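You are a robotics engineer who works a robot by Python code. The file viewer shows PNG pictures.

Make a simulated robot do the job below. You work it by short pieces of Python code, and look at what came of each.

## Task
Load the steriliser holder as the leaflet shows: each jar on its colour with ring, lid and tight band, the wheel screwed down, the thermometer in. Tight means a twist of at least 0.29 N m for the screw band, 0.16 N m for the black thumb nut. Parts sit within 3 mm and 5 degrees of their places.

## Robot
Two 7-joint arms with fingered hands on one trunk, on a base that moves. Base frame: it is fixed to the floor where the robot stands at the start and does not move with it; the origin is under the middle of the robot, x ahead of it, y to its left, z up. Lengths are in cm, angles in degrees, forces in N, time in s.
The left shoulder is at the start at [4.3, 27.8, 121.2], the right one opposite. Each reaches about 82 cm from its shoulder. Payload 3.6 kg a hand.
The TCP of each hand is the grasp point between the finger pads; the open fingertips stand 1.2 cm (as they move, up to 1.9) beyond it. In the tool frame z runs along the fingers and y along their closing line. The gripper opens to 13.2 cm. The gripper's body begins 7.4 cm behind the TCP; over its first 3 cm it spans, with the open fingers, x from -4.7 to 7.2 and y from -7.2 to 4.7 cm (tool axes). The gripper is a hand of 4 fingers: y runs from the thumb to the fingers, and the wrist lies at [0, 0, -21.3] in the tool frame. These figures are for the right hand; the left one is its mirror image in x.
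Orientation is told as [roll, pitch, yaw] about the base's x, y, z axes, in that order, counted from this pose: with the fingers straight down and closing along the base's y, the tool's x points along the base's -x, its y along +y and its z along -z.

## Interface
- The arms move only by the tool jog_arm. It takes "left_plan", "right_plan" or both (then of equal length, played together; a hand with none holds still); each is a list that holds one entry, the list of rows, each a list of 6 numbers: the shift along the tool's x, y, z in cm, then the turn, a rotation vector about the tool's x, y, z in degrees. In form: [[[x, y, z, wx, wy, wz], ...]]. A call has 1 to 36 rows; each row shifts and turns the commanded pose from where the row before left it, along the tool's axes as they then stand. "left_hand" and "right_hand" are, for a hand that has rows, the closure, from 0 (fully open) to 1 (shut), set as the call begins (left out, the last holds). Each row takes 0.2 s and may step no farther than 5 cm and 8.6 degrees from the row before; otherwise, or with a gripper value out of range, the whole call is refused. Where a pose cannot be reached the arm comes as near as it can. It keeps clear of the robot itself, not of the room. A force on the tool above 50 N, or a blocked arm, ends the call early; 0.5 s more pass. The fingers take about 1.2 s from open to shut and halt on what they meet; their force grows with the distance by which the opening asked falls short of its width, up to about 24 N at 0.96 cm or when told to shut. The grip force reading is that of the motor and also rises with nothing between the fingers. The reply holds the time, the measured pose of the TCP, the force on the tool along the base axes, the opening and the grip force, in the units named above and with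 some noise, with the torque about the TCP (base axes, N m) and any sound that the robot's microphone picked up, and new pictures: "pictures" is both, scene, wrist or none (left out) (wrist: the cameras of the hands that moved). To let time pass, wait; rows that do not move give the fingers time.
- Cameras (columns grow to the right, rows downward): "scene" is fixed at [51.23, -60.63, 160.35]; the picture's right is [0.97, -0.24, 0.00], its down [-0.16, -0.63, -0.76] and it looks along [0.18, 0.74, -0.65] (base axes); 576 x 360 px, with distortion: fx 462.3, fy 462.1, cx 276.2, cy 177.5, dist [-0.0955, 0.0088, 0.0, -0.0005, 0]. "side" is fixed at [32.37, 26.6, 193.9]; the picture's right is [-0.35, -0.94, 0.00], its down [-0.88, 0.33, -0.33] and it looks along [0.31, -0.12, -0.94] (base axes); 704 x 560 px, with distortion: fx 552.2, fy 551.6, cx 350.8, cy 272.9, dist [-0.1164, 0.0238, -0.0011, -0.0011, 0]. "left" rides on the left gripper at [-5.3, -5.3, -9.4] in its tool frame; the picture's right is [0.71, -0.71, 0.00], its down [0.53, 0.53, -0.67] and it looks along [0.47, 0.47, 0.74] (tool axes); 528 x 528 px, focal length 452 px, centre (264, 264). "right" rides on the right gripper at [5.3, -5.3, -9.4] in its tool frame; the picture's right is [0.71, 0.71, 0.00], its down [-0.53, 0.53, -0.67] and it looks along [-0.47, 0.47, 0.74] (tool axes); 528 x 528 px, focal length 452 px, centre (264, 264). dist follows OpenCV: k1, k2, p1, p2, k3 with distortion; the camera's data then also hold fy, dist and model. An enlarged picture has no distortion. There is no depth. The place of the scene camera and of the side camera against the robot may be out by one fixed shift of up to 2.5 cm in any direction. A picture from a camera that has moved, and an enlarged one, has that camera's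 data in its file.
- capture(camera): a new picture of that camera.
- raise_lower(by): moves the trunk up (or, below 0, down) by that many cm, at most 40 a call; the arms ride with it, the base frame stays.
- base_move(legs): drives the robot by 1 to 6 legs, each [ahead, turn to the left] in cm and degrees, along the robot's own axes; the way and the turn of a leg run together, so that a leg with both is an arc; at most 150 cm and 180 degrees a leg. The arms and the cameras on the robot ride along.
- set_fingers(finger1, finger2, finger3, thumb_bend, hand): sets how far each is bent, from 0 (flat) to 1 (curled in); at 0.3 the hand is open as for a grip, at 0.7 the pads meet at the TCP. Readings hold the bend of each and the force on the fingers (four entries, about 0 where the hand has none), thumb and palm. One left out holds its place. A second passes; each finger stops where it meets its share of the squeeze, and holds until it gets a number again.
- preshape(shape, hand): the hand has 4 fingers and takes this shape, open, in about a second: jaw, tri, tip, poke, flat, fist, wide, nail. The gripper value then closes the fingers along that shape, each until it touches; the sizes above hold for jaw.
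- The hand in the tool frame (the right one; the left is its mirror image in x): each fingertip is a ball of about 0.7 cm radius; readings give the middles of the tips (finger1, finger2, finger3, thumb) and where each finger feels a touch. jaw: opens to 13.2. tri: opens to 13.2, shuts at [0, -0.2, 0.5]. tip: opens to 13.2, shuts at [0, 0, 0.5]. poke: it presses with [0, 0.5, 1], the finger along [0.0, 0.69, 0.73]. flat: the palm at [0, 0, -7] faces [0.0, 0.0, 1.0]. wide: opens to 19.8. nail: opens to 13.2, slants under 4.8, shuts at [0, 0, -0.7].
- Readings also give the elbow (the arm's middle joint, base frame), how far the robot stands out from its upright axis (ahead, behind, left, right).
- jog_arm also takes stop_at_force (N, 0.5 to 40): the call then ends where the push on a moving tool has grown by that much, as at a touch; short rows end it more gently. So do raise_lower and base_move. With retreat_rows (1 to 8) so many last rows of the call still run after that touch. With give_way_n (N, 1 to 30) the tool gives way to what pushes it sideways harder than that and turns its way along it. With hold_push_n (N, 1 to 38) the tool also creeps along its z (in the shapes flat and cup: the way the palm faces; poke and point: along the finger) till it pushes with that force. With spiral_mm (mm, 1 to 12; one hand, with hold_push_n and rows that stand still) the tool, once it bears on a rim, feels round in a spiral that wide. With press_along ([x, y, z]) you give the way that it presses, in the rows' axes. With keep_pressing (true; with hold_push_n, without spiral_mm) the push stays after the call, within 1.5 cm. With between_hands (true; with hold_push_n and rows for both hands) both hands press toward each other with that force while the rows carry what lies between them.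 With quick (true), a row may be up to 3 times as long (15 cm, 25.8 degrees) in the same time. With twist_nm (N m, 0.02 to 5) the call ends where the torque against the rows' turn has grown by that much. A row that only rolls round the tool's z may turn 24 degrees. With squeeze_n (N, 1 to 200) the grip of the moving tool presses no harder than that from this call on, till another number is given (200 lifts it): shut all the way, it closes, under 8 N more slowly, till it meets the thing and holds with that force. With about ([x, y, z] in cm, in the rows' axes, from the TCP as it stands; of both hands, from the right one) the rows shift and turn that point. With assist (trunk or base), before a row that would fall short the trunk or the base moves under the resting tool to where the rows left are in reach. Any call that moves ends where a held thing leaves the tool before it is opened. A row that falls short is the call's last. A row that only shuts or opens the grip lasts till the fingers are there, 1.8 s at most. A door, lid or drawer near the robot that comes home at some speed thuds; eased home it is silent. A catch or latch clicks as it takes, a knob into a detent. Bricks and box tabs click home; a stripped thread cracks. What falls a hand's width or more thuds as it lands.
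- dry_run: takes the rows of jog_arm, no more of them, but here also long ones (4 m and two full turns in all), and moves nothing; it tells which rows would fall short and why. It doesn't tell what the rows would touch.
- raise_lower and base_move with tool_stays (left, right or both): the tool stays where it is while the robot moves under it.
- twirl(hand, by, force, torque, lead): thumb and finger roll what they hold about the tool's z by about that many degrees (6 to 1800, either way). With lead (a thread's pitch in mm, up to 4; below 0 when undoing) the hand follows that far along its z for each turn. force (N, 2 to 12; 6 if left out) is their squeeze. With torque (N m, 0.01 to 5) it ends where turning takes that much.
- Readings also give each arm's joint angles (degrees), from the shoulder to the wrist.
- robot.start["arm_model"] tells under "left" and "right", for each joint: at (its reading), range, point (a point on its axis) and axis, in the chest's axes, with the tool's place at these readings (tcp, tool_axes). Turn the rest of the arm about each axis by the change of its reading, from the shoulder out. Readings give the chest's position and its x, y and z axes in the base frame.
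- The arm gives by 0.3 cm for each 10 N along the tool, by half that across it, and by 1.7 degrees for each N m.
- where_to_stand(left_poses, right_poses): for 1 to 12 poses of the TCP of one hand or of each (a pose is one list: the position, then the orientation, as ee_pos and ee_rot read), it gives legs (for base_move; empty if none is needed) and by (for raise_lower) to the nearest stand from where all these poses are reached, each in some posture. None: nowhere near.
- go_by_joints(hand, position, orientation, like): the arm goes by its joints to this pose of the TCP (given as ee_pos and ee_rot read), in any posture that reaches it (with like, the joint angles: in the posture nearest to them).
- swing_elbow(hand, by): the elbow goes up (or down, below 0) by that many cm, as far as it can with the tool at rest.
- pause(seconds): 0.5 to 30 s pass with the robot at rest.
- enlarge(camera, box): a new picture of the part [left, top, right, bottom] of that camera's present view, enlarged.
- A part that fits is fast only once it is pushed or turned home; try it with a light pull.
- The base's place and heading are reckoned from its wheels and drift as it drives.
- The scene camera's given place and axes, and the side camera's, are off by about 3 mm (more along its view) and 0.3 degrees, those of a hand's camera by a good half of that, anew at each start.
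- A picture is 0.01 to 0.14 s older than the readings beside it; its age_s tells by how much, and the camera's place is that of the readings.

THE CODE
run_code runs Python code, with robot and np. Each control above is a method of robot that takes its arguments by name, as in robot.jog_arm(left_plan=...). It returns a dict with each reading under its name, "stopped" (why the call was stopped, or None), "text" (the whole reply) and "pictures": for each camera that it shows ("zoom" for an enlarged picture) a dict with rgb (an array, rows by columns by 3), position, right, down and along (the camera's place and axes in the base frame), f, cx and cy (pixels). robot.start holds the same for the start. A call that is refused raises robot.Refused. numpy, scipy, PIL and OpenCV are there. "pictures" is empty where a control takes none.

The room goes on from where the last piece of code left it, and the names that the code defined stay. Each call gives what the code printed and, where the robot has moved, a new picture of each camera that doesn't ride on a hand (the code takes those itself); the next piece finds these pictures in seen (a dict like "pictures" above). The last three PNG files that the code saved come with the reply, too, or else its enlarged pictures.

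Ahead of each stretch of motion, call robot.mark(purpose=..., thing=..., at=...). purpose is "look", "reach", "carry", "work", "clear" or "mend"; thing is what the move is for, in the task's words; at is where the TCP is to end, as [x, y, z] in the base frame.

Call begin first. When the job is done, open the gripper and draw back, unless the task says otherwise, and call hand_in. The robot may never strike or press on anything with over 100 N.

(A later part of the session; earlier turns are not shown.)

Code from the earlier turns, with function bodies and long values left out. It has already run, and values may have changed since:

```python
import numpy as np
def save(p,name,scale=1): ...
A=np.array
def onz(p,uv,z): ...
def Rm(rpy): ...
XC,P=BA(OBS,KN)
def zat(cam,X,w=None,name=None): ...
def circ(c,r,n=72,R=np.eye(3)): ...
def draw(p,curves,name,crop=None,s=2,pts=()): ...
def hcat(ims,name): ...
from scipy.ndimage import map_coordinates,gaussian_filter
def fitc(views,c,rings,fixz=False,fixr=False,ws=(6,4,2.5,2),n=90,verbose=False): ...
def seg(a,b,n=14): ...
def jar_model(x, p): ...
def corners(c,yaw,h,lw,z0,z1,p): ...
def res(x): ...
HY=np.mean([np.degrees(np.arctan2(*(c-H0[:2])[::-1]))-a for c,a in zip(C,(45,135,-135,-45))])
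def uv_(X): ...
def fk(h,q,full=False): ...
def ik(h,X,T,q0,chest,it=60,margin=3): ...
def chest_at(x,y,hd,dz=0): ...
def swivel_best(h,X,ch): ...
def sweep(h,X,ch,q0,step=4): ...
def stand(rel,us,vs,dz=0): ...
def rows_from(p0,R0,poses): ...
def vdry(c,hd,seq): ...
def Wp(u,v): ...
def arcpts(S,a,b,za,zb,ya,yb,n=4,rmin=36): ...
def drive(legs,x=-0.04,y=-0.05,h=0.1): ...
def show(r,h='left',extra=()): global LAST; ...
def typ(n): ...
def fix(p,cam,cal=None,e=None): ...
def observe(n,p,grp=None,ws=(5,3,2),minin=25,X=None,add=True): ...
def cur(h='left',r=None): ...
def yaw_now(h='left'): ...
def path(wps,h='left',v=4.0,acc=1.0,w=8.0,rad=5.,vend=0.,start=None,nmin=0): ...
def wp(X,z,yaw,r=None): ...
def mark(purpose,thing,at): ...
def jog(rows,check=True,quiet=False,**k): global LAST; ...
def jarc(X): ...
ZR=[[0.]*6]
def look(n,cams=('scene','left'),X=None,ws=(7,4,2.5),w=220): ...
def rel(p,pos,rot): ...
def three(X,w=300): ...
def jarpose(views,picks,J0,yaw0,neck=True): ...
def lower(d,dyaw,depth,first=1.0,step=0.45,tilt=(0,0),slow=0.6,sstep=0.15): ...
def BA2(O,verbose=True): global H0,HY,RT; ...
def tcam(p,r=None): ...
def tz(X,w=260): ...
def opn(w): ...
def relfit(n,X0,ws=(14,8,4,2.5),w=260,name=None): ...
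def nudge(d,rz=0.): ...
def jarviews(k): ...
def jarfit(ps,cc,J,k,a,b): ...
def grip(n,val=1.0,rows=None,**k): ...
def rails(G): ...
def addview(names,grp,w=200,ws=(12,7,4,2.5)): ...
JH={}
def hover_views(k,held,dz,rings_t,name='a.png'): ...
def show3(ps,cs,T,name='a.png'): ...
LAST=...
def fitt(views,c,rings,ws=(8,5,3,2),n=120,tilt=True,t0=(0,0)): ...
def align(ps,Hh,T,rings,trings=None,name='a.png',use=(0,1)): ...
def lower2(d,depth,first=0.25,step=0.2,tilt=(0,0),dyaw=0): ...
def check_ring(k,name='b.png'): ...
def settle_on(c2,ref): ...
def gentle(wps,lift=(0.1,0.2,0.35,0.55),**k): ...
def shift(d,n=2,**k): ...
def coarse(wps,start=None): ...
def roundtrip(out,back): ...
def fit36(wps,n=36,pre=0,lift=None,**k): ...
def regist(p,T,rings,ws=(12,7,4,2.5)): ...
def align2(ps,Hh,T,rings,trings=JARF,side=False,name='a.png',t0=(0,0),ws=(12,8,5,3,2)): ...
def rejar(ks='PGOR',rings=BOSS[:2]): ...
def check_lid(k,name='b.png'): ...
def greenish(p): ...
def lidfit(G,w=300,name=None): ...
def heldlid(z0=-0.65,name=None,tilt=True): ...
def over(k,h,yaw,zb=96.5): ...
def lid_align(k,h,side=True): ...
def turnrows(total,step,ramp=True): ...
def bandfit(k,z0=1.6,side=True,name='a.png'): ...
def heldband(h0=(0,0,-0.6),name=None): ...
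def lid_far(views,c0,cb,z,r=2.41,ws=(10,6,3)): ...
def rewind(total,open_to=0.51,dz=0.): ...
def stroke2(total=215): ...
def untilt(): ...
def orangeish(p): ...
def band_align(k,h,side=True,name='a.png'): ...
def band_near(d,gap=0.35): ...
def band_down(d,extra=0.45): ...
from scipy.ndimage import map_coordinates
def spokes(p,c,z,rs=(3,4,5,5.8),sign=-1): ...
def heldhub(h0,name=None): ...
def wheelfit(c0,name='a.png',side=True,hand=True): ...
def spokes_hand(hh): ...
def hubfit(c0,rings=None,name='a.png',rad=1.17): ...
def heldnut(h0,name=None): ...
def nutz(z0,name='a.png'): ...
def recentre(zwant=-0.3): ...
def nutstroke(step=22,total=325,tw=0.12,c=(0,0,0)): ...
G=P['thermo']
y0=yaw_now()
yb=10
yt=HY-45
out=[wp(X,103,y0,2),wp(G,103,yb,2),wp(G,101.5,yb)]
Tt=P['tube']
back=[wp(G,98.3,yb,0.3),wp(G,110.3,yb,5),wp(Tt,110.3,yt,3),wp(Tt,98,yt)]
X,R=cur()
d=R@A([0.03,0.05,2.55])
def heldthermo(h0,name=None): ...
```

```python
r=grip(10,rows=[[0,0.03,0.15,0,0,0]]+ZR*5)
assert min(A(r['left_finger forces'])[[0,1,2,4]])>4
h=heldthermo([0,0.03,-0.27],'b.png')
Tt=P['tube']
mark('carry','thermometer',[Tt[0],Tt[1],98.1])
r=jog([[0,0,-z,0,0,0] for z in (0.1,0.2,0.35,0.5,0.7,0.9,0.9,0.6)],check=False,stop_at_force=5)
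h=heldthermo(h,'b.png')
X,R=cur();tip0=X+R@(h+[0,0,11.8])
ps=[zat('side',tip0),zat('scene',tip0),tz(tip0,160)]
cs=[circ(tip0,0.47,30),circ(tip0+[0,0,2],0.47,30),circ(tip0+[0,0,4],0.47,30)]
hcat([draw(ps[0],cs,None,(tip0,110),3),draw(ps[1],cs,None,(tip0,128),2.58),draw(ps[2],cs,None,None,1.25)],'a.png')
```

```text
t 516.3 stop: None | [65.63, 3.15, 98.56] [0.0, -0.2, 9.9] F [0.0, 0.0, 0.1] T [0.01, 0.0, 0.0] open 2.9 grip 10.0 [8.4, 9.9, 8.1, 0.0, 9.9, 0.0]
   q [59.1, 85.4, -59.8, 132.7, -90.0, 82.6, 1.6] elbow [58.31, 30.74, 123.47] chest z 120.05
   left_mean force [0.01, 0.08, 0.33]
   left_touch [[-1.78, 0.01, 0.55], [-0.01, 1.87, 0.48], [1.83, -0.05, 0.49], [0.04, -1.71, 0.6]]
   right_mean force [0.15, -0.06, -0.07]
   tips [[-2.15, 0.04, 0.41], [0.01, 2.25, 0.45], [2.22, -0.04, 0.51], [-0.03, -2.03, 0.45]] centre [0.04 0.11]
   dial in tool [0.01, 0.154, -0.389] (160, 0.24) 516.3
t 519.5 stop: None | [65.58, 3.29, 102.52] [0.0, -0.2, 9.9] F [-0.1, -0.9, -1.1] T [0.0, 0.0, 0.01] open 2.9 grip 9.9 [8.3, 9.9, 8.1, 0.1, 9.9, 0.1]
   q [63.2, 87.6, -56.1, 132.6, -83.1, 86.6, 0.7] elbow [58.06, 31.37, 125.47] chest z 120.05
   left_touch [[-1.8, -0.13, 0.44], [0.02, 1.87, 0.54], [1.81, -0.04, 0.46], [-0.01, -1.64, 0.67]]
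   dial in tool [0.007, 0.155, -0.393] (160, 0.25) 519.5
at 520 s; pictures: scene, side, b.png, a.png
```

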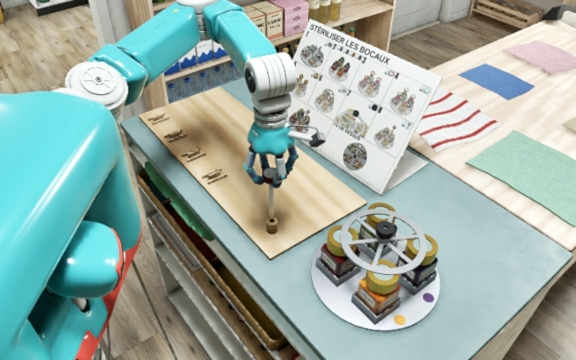

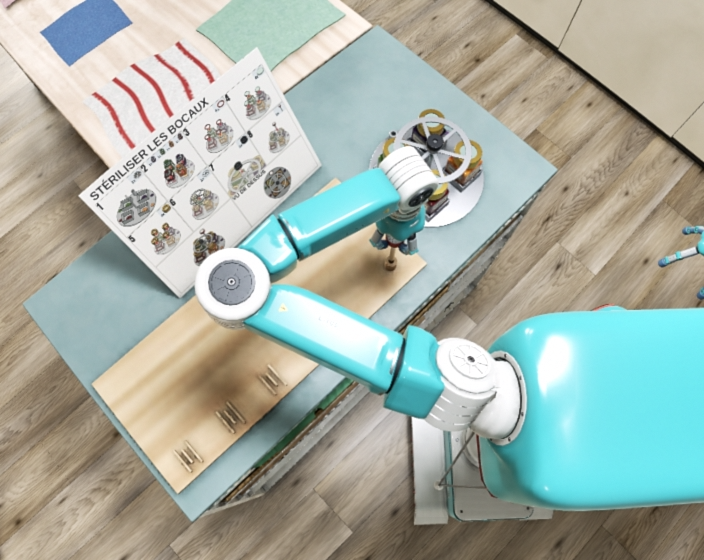

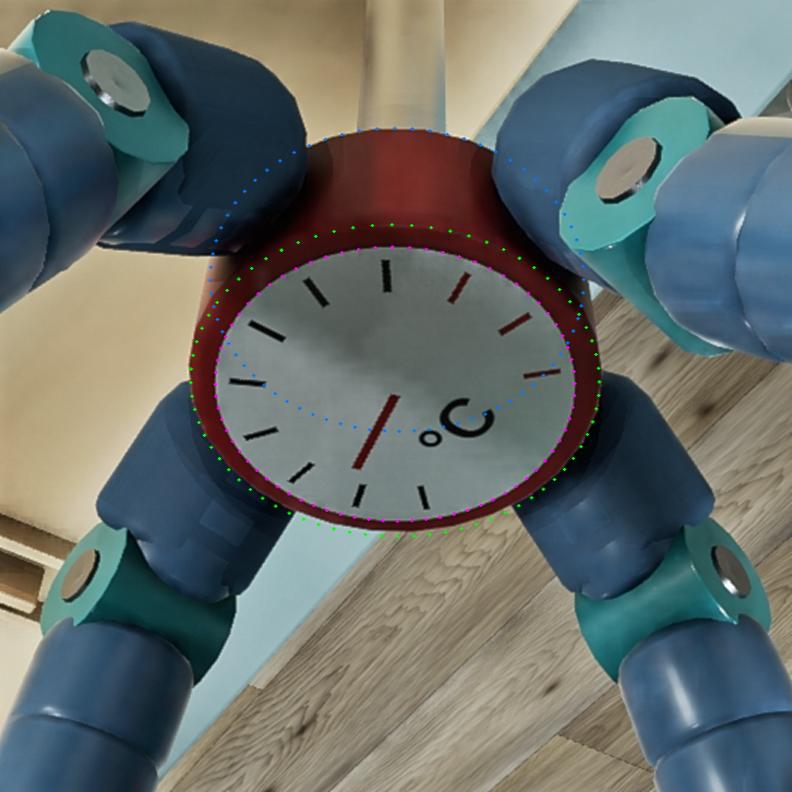

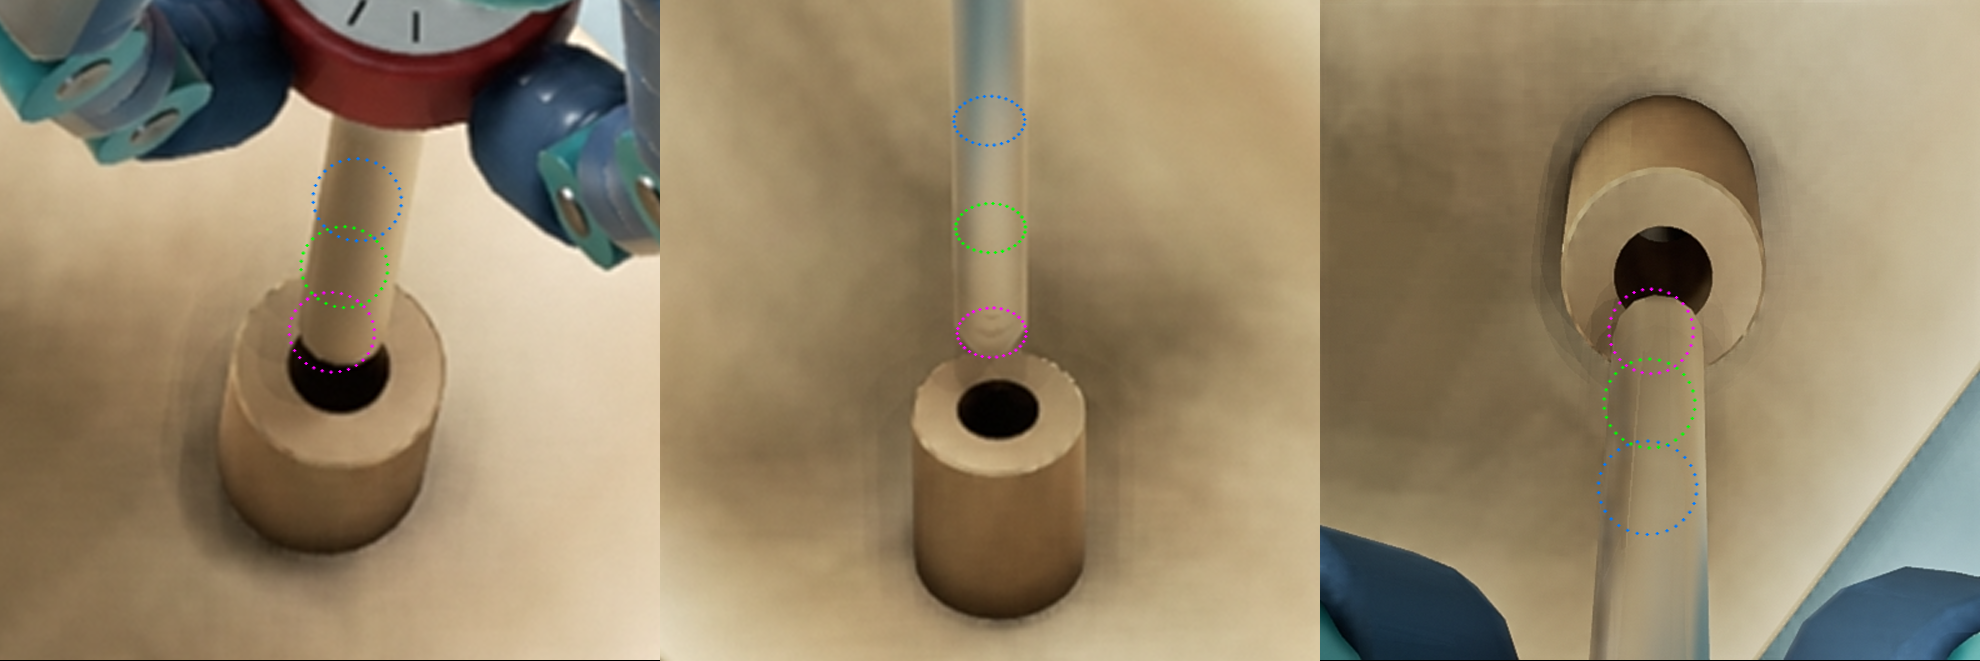

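```python
tipT=A([0.08,0.11,11.4])
X,R=cur();T=Tt-Rm([0,0,yt])@[tipT[0],tipT[1],0]
wps=[wp(X,110.3,yb,5),wp(T,110.3,yt,2.5),wp(T,103.2,yt)]
r=jog(fit36(wps,lift=(),v=3.2,acc=0.5))
h=heldthermo(h)
def tipview(name='a.png'):
    X,R=cur();tip=X+R@tipT;p=tz(Tt+[0,0,0.5],110)
    tb,_,q=fitc([p],Tt,[(0,0.56,'near'),(0,0.9,'near')],fixz=True,fixr=True,ws=(22,14,8,4,3));print('   tube by hand cam',tb-Tt,q,'-> tip to tube',tb-tip)
    ps=[zat('side',tip),zat('scene',tip)]
    cs=[circ(tip+[0,0,0.08],0.47,30),circ(tip+[0,0,3],0.47,30),circ(tb,0.56,30),circ(tb,0.9,30)]
    hcat([draw(ps[0],cs,None,(tip,110),3),draw(ps[1],cs,None,(tip+[0,0,2],128),2.58),draw(p,cs,None,None,1.25)],name);return tb-tip,p
d,p=tipview()
```

```text
rows 23 v 3.2 acc 0.5
t 525.1 stop: None | [92.65, -8.94, 103.29] [-0.2, -0.1, -23.2] F [0.5, 0.5, -0.8] T [0.0, -0.03, 0.02] open 2.88 grip 10.7 [8.3, 9.8, 8.0, 0.0, 9.9, 0.1]
   q [84.8, 38.2, -64.9, 38.2, -94.8, 94.7, -76.2] elbow [67.91, 6.25, 122.55] chest z 120.09
   left_touch [[-1.78, 0.05, 0.46], [0.02, 1.85, 0.49], [1.73, 0.09, 0.5], [0.0, -1.63, 0.65]]
   dial in tool [-0.003, 0.155, -0.381] (160, 0.25) 525.1
   tube by hand cam [-0.03 -0.05  0.  ] (65, 0.66) -> tip to tube [ 0.04  0.03 -1.52]
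at 525 s; pictures: scene, side, a.png
```

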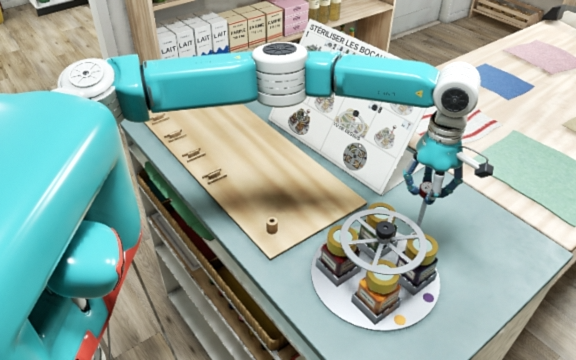

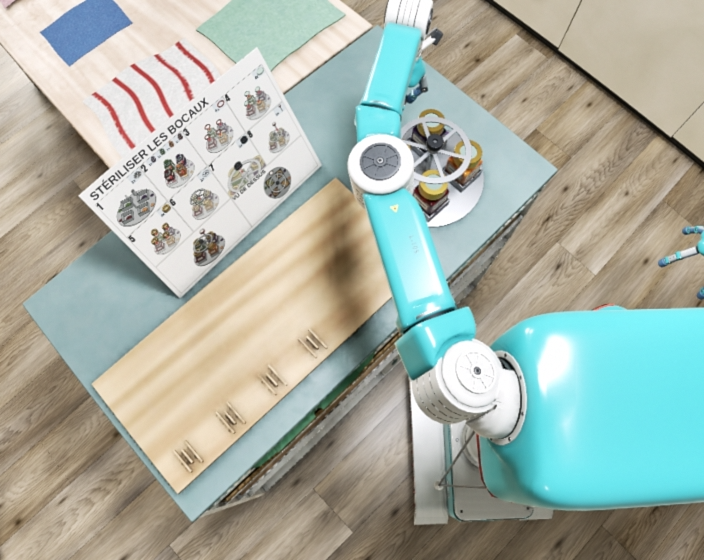

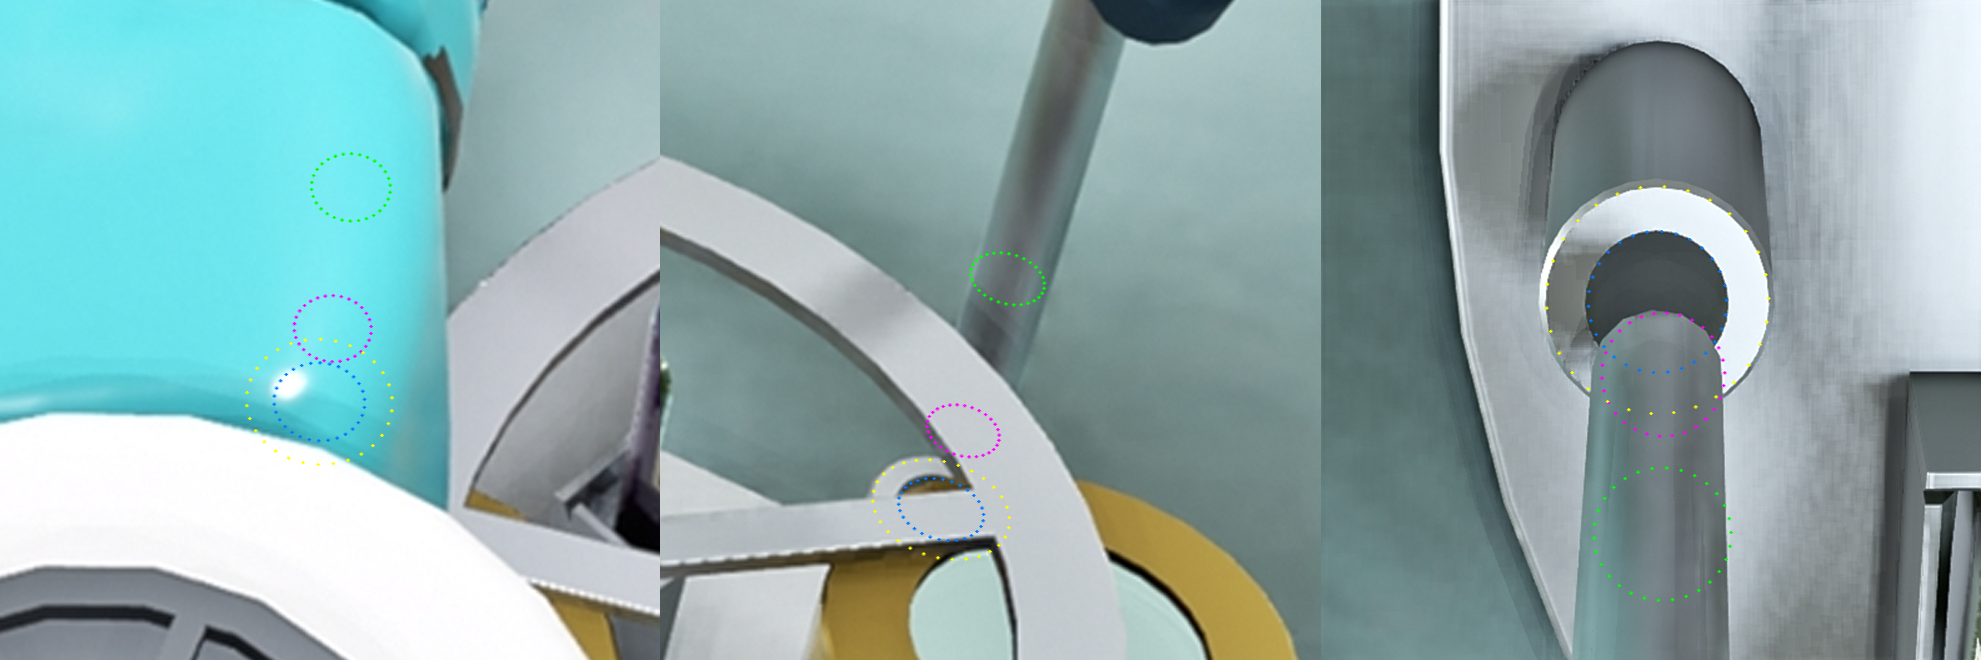

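```python
tipT=A([0.06,0.13,11.4])
X,R=cur();f=1.15
r=jog(rows_from(X,R,[(X+[0.01,0.01,-f*k],R) for k in (0.25,0.6,0.87,1)]),check=False)
d,p=tipview()
```

```text
t 526.3 stop: None | [92.73, -8.96, 102.19] [-0.2, -0.1, -23.2] F [-1.1, 1.1, 0.0] T [0.02, 0.0, -0.01] open 2.88 grip 9.9 [8.3, 9.9, 8.0, 0.0, 9.8, 0.0]
   q [83.9, 37.9, -65.1, 38.1, -95.0, 93.6, -76.3] elbow [67.69, 6.18, 121.93] chest z 120.09
   left_touch [[-1.87, 0.02, 0.51], [-0.01, 1.9, 0.44], [1.83, -0.01, 0.49], [0.0, -1.52, 0.61]]
   tube by hand cam [ 0.   -0.02  0.  ] (61, 0.58) -> tip to tube [-0.04  0.07 -0.42]
at 526 s; pictures: scene, side, a.png
```

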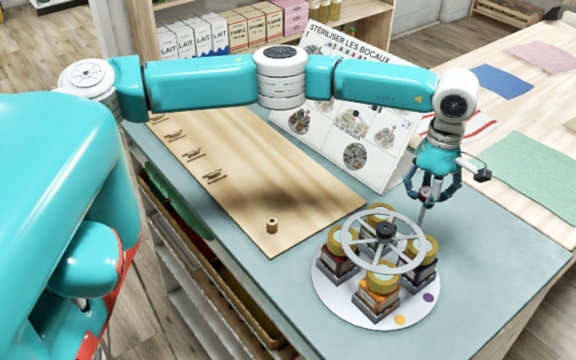

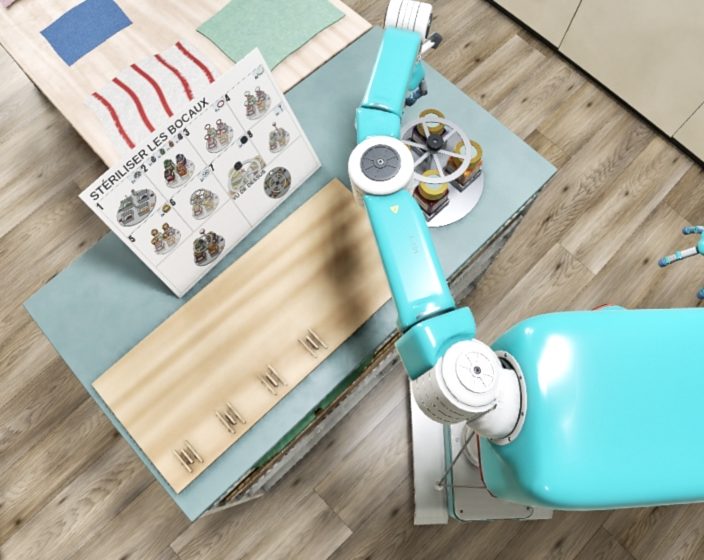

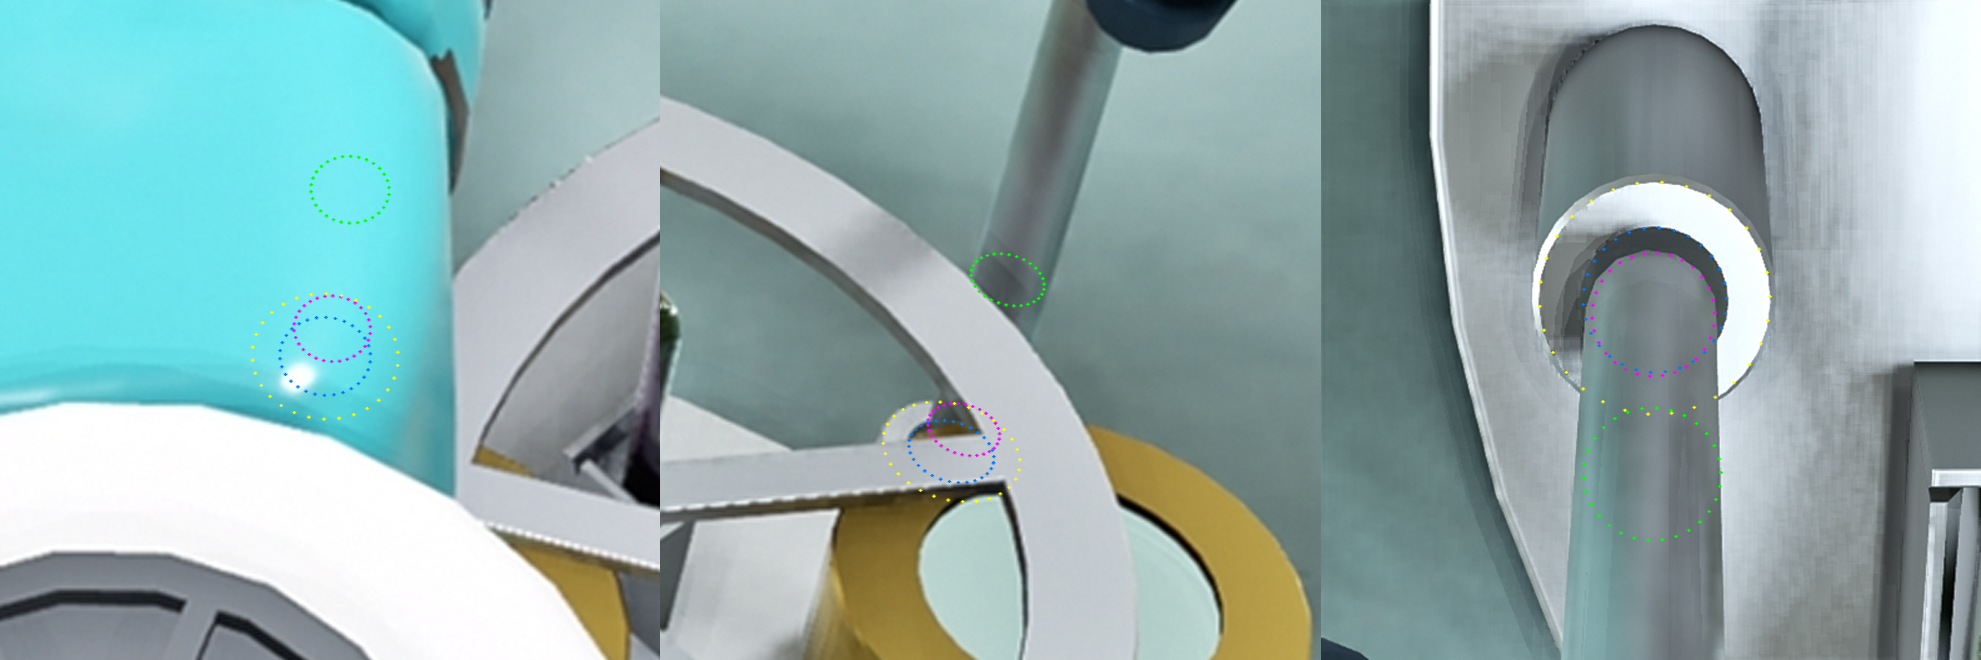

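```python
X,R=cur();d=A([-0.06,0.08])
zs=[0.06,0.18,0.32,0.48,0.68,0.95,1.3,1.7,2.1,2.5,2.9,3.25,3.55,3.8,3.97,4.12,4.27,4.42,4.57]
r=jog(rows_from(X,R,[(X+[d[0],d[1],-z],R) for z in zs]),stop_at_force=3)
h=heldthermo(h,'b.png')
X1,R=cur();print('went down',X[2]-X1[2],'tip z',(X1+R@tipT)[2])
p=tz(Tt+[0,0,0.5],200);ps=zat('scene',X1-[0,0,3]);hcat([draw(p,[circ(Tt,0.9,30)],None,None,1.2),draw(ps,[circ(Tt,0.9,30)],None,None,1.76)],'a.png')
```

```text
t 530.6 stop: stopped in row 19 (left hand): the force on the tool changed by as much as was asked; the commanded pose now lies on the row's line, as far along as the tool got | [92.69, -8.76, 98.03] [-0.2, -0.1, -23.2] F [-0.5, 0.1, 0.8] T [0.01, -0.01, 0.03] open 2.92 grip 10.3 [9.3, 10.2, 8.8, 0.0, 10.1, 0.0]
   q [80.3, 37.0, -65.9, 38.5, -95.6, 89.7, -76.1] elbow [68.0, 6.28, 119.96] chest z 120.09
   left_touch [[-1.76, 0.03, 0.47], [-0.03, 1.87, 0.45], [1.86, -0.02, 0.52], [0.02, -1.57, 0.52]]
   dial in tool [0.004, 0.149, -0.396] (160, 0.24) 530.6
went down 4.159999999999997 tip z 86.62952831208915
at 531 s; pictures: scene, side, b.png, a.png
```

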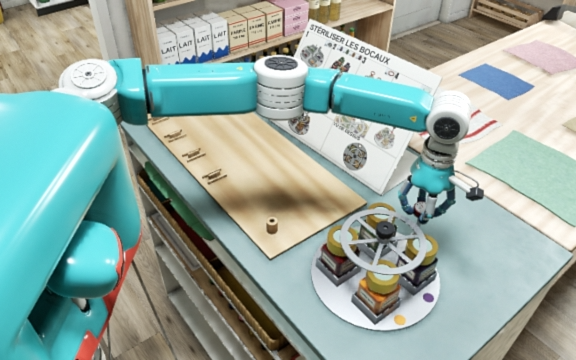

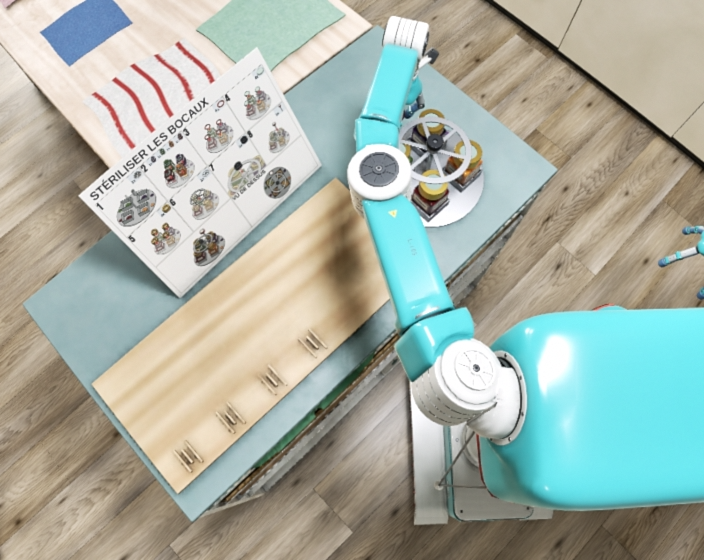

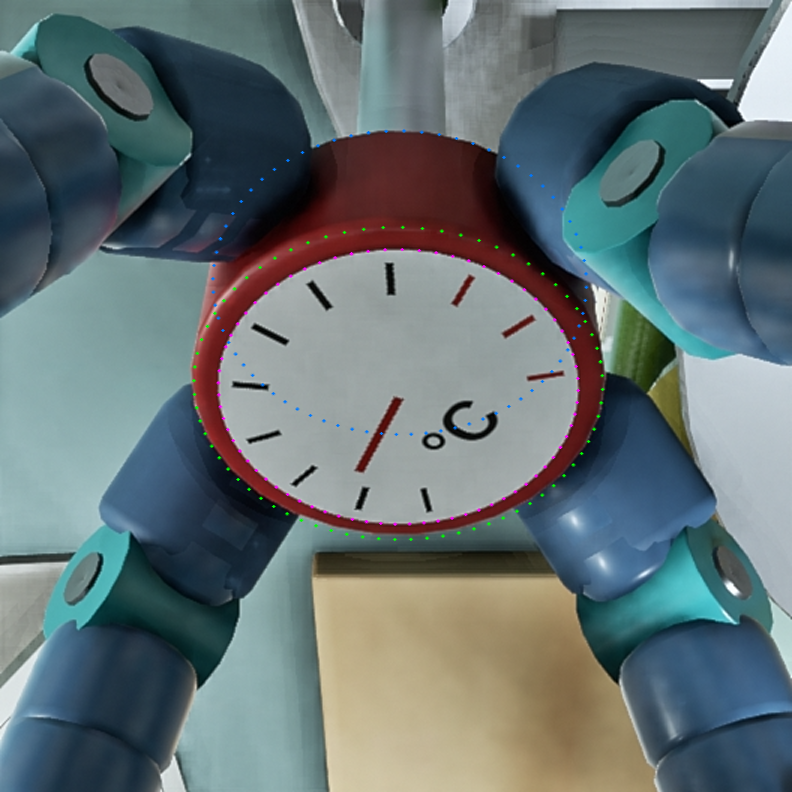

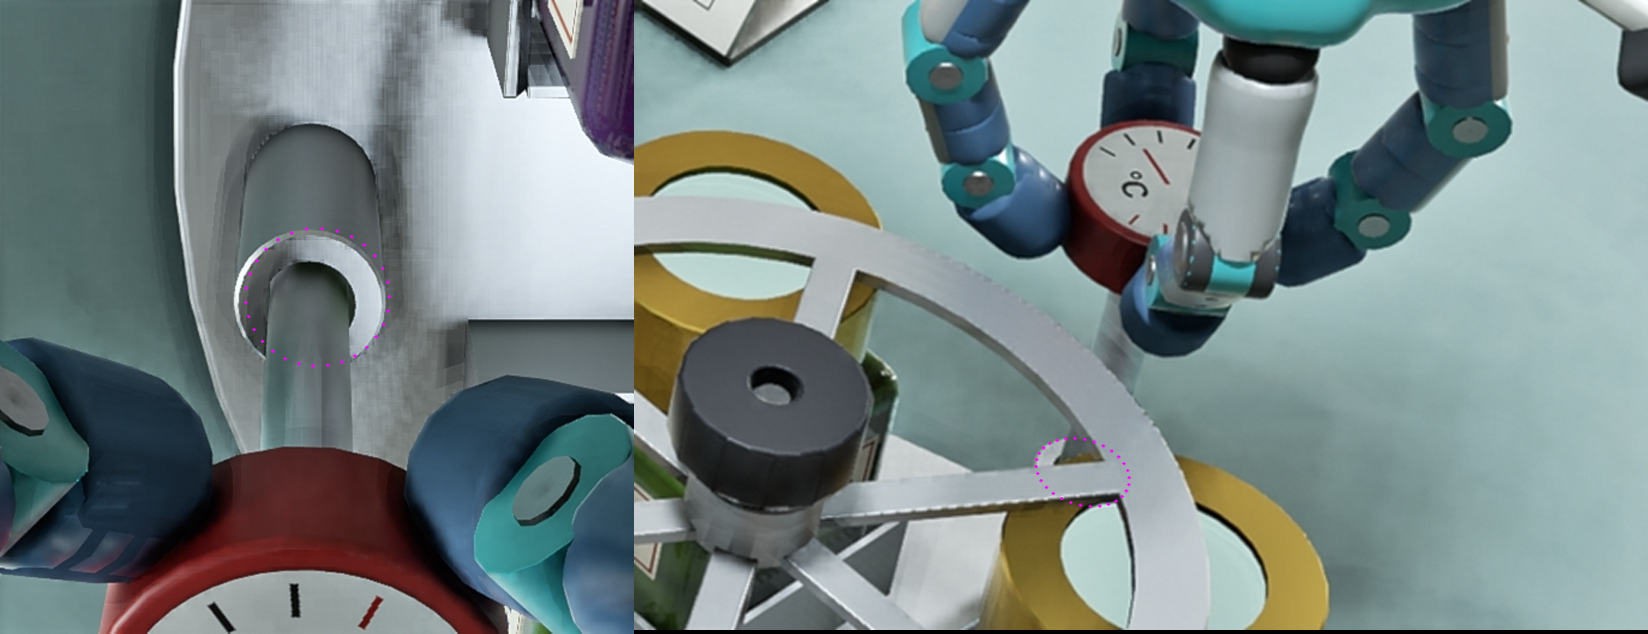

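```python
X,R=cur();E=Wp(68,-8)
mark('clear','thermometer',[E[0],E[1],108])
r=jog(ZR+[[0,0,-z,0,0,0] for z in (0.4,0.9,1.4,1.6)],check=False,left_hand=0.64)
X,R=cur()
r=jog(fit36([wp(X,107,yaw_now(),4),wp(Wp(74,-22),108,-10,10),wp(E,108,0)],lift=(),v=3.8,acc=0.8),left_hand=0.0,squeeze_n=200)
c0=A([83.5,-12.5,94])
a=zat('side',c0,w=150);b=zat('scene',c0,w=230)
save(a,'a.png');save(b,'b.png')
```

```text
t 532.9 stop: None | [92.76, -8.81, 102.31] [-0.3, -0.1, -23.1] F [0.6, -0.4, 0.1] T [0.06, 0.01, -0.02] open 4.61 grip 0.2 [0.1, 0.1, 0.0, 0.1, 0.0, 0.1]
   q [84.1, 38.0, -65.4, 38.2, -94.6, 93.6, -76.3] elbow [67.81, 6.5, 122.08] chest z 120.09
rows 17 v 3.8 acc 0.8
t 537.3 stop: None | [66.02, 17.84, 108.05] [0.1, 0.0, 0.2] F [0.7, -0.3, 0.0] T [-0.03, 0.04, -0.01] open 13.13 grip 0.1 [0.0, 0.0, 0.0, 0.0, 0.0, 0.0]
   q [57.3, 119.0, -55.3, 127.1, -68.4, 79.8, -43.6] elbow [44.37, 36.48, 133.43] chest z 120.09
at 537 s; pictures: scene, side, a.png, b.png
```

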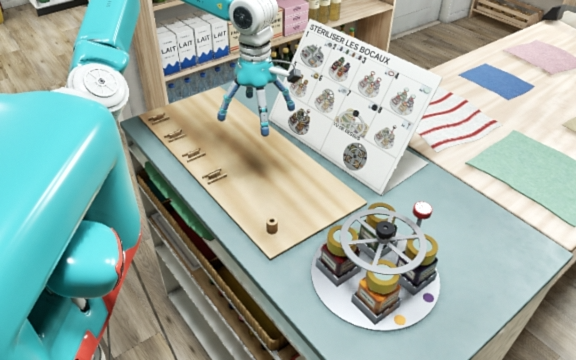

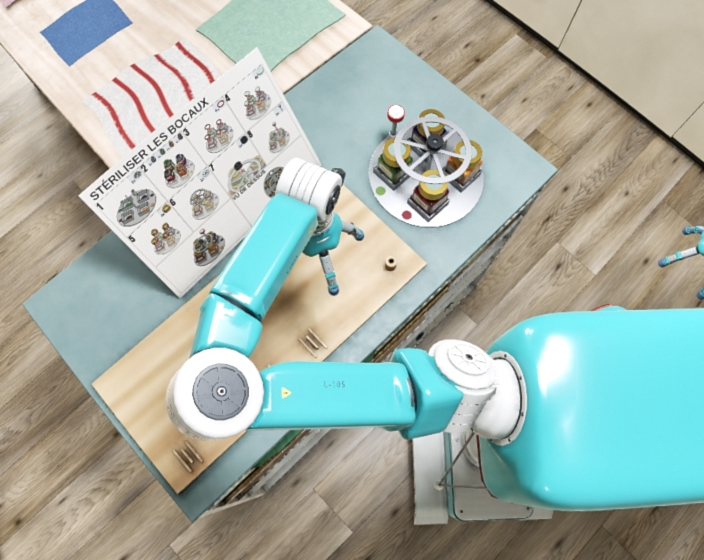

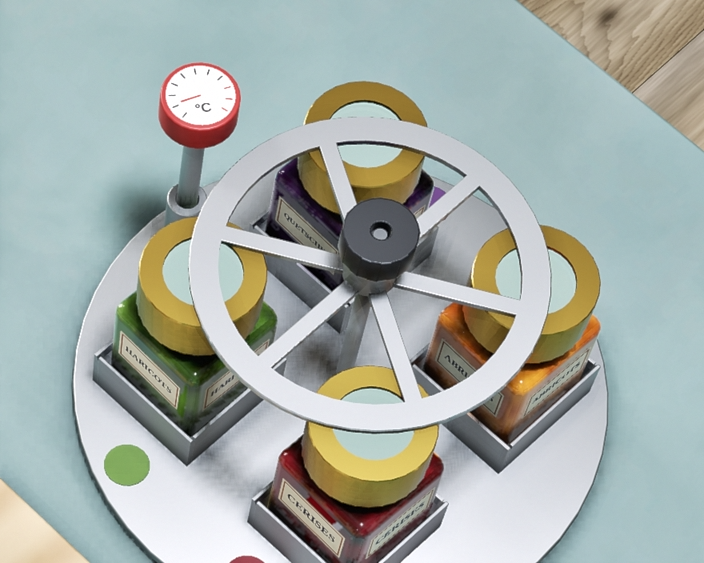

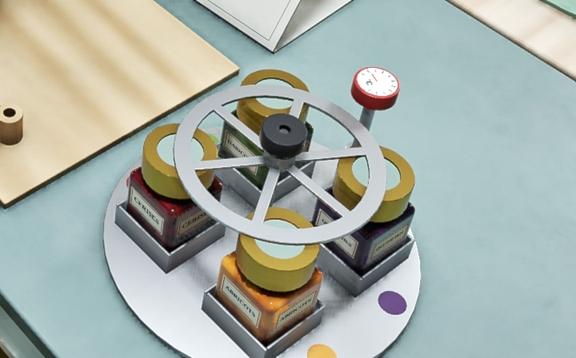

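```python
ur=uv_(P['rod'])
for k in 'PGOR':
    e=bandfit(k,1.4,name=None if False else 'c.png');u=uv_(JH[k]+e)-ur;print(k,'from rod',u[:2],'off nominal',u[:2]-np.sign(u[:2])*5.19)
cw,t=wheelfit(A([82.74,-12.81,97.75]),'c.png');c1=nutz(99.74,'c.png')
c0=A([*Tt[:2],98.35]);ps=[zat('side',c0),zat('scene',c0)]
ct,_,q=fitc(ps,c0,[(0,1.56)],fixr=True,ws=(14,8,4,2.5));print('dial',ct,'off tube',ct-Tt,'lean deg',np.degrees(np.hypot(*(ct-Tt)[:2])/(ct[2]-88.5)),q)
hcat([draw(x,[circ(ct,1.56),circ(Tt,0.9,30)],None,None,s) for x,s in zip(ps,(1,560/360))],'a.png')
ims=[]
for k in 'RO':
    ims.append(draw(zat('side',JH[k]-[0,0,4.5]),[],None,None,1))
hcat(ims,'b.png')
ims=[draw(zat('side',JH['G']-[0,0,4.5]),[],None,None,1),draw(zat('scene',JH['P']-[0,0,4.5]),[],None,None,560/360)]
hcat(ims,'c.png')
```

```text
band on P [-0.02 -0.11  1.4 ] [0.04 0.09] (261, 0.44)
P from rod [ 5.19 -5.19] off nominal [ 0. -0.]
   band on G [-0.03 -0.11  1.38] [-0.13  0.01] (261, 0.3)
G from rod [5.2 5.2] off nominal [0.01 0.01]
   band on O [ 0.03 -0.02  1.4 ] [-0.05 -0.08] (290, 0.28)
O from rod [-5.19 -5.18] off nominal [-0.    0.01]
   band on R [ 0.   -0.08  1.41] [-0.31 -0.18] (306, 0.29)
R from rod [-5.19  5.21] off nominal [-0.    0.02]
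   wheel (fixed cams) [ 82.76 -12.82  97.75] tilt [ 0.09 -0.05] (395, 0.25)
   nut top [ 82.71 -12.81  99.74] (246, 0.72)
dial [92.71 -8.8  98.38] off tube [ 0.02 -0.03  8.02] lean deg 0.1923656864583846 (180, 0.25)
at 537 s; pictures: a.png, b.png, c.png
```

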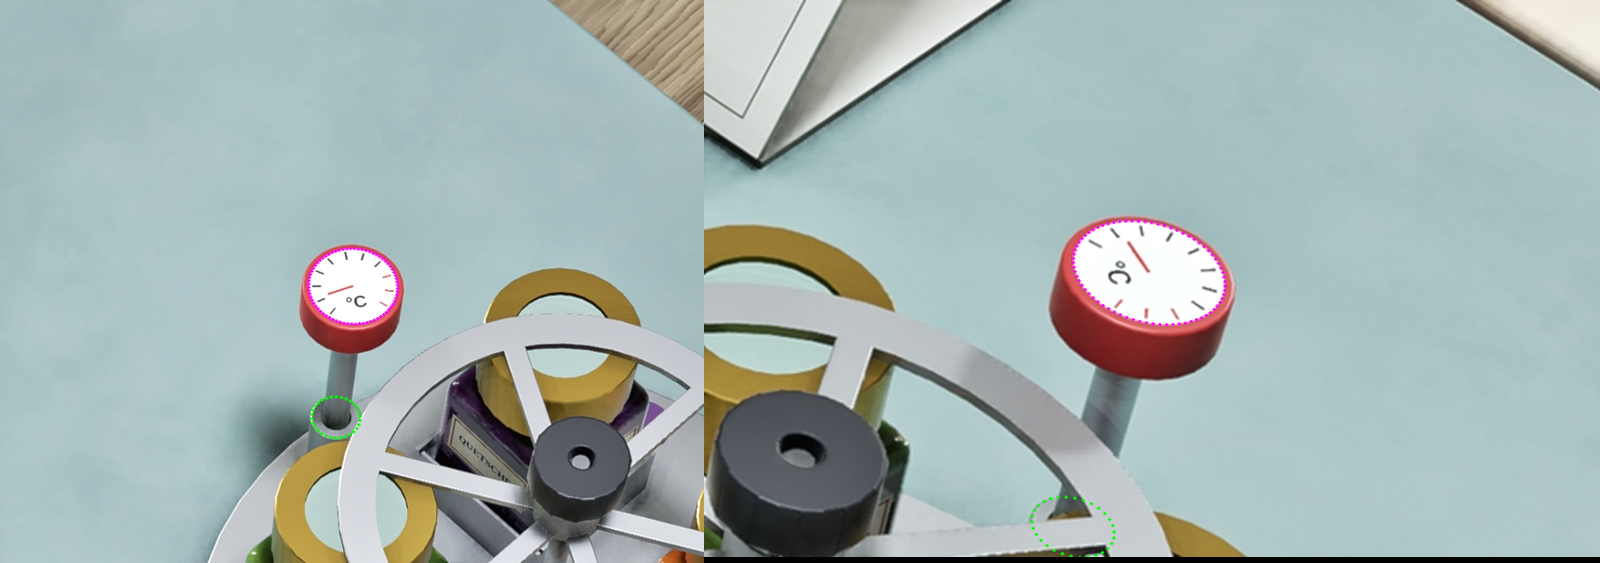

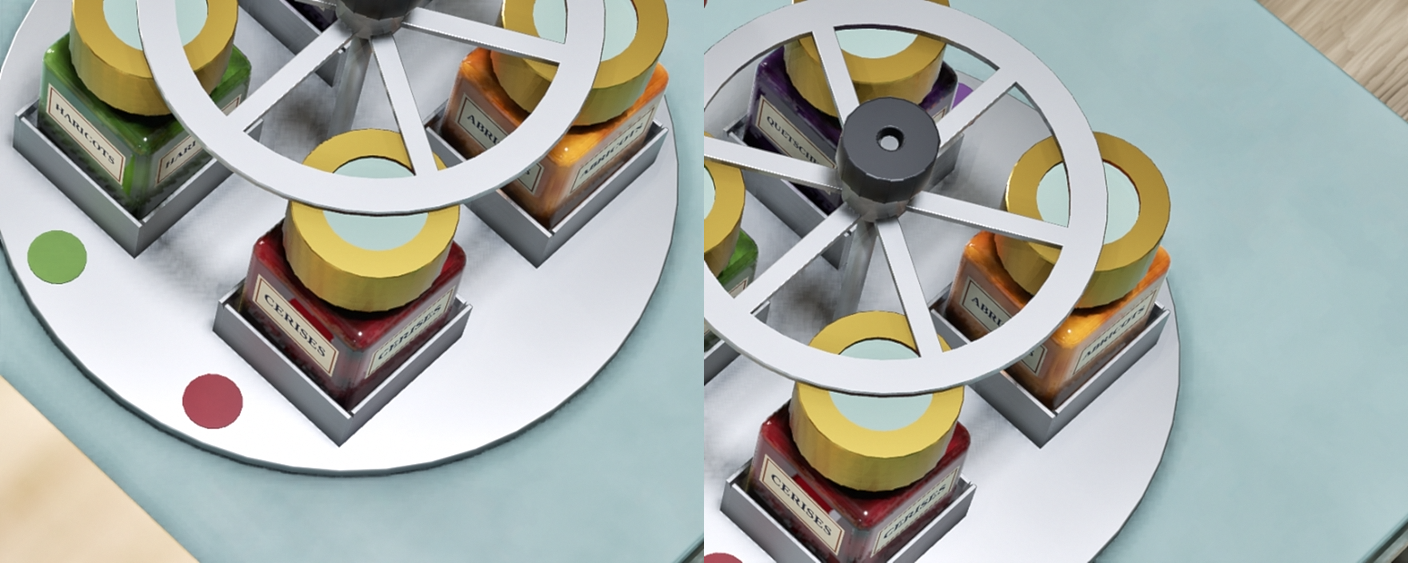

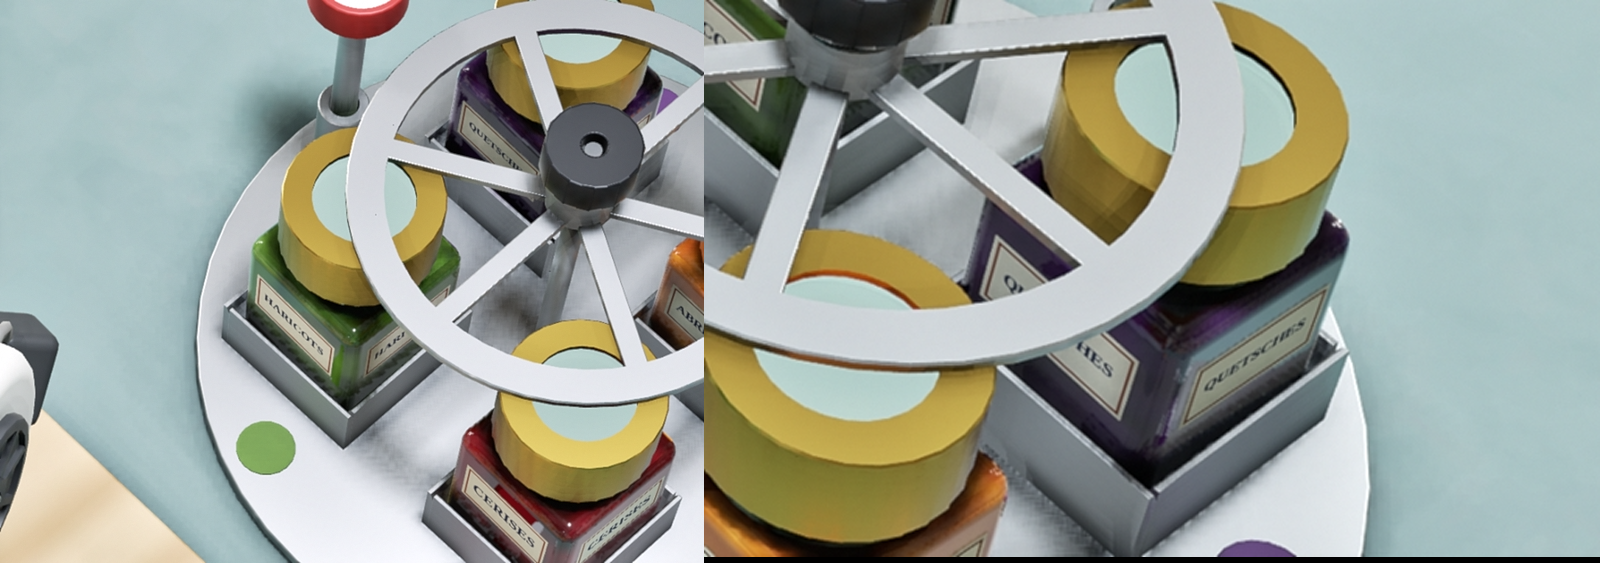

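```python
def line_yaw(p,a,b,z):
    # refine a straight edge near the segment a-b, return its heading on a level plane
    g=p['rgb'].astype(float).mean(2);a=A(a,float);b=A(b,float);t=(b-a)/np.linalg.norm(b-a);n=A([-t[1],t[0]]);pts=[]
    for s in np.linspace(0.1,0.9,30):
        o=a+(b-a)*s;k=np.arange(-3,3.01,0.1);v=map_coordinates(g,[(o[1]+k*n[1]),(o[0]+k*n[0])],order=1)
        pts.append(o+n*k[np.argmax(abs(np.gradient(gaussian_filter(v,4))))])
    Q=A([np.ravel(onz(p,tuple(x),z))[:2] for x in pts]);d=np.linalg.svd(Q-Q.mean(0))[2][0]
    return (np.degrees(np.arctan2(d[1],d[0]))-HY+45)%90-45
p=zat('side',JH['R']-[0,0,4.5])
print('red label',line_yaw(p,(260,275),(336,347),91.5),line_yaw(p,(252,302),(328,375),90),'pocket',line_yaw(p,(219,302),(349,418),88.5))
print('green label',line_yaw(p,(60,95),(124,157),91.5),line_yaw(p,(50,122),(117,184),90),'pocket',line_yaw(p,(16,116),(141,224),88.5))
draw(p,[],'a.png',None,2)
```

```text
red label -2.040825155412705 -2.1732499516091366 pocket 1.8906511195546045
green label -2.0056616935757745 1.6842531821862394 pocket 1.4564786732299808
at 537 s; pictures: a.png
```

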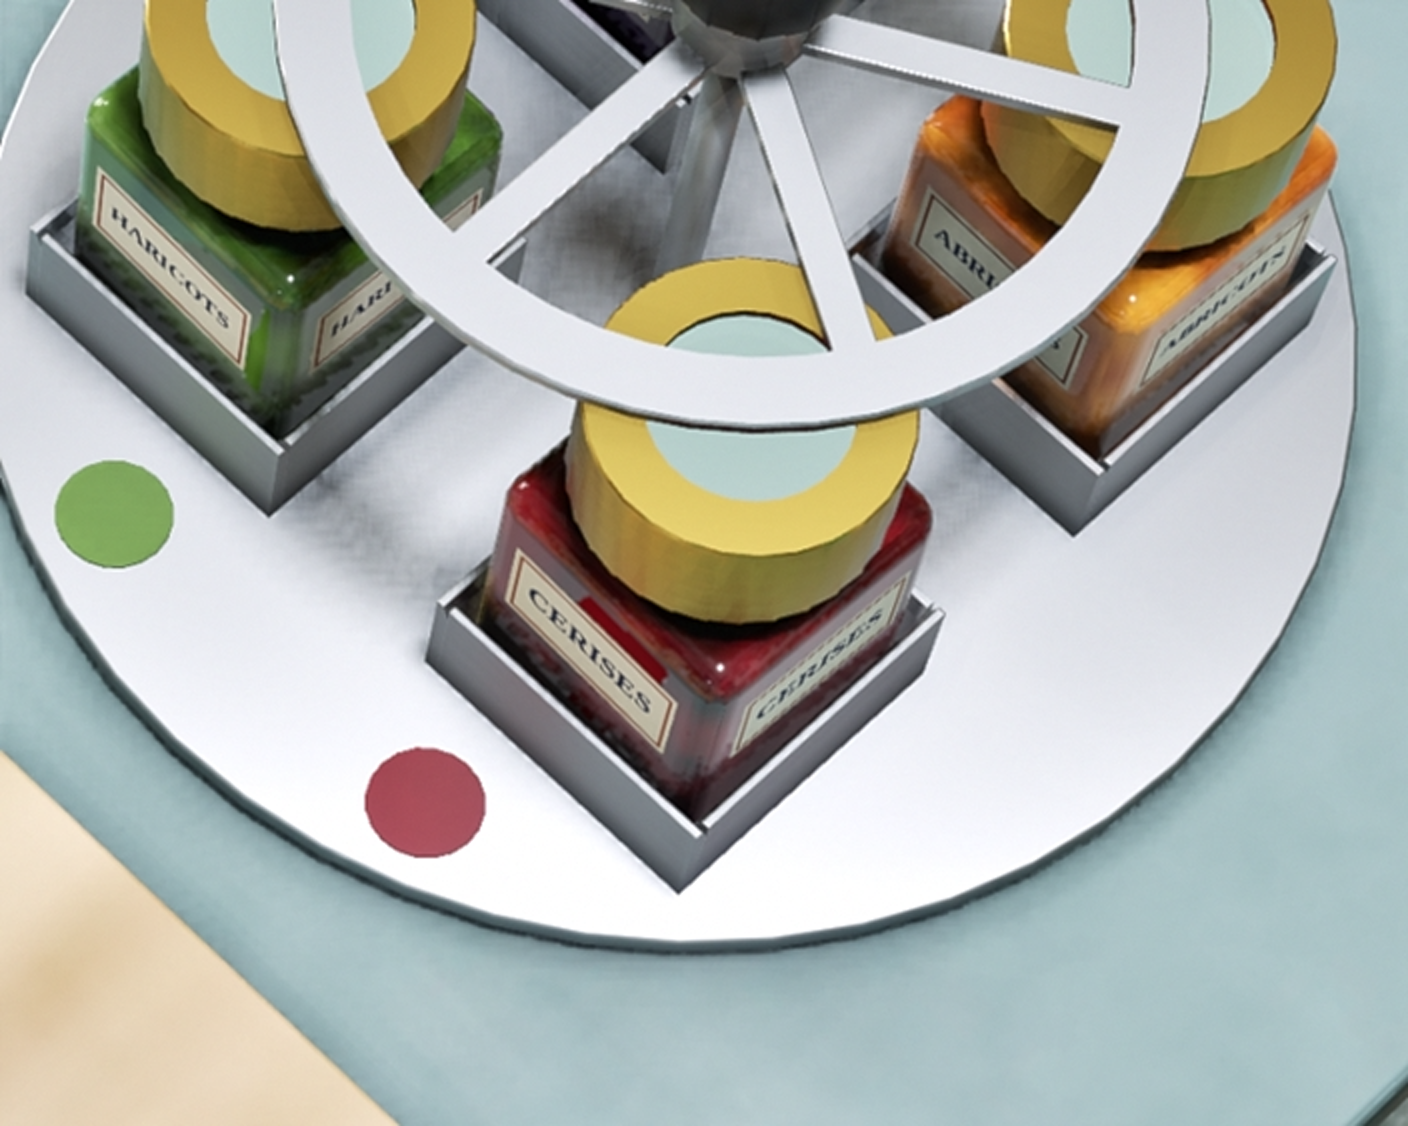

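Request:
hand_in()

```text
Handed in.
```

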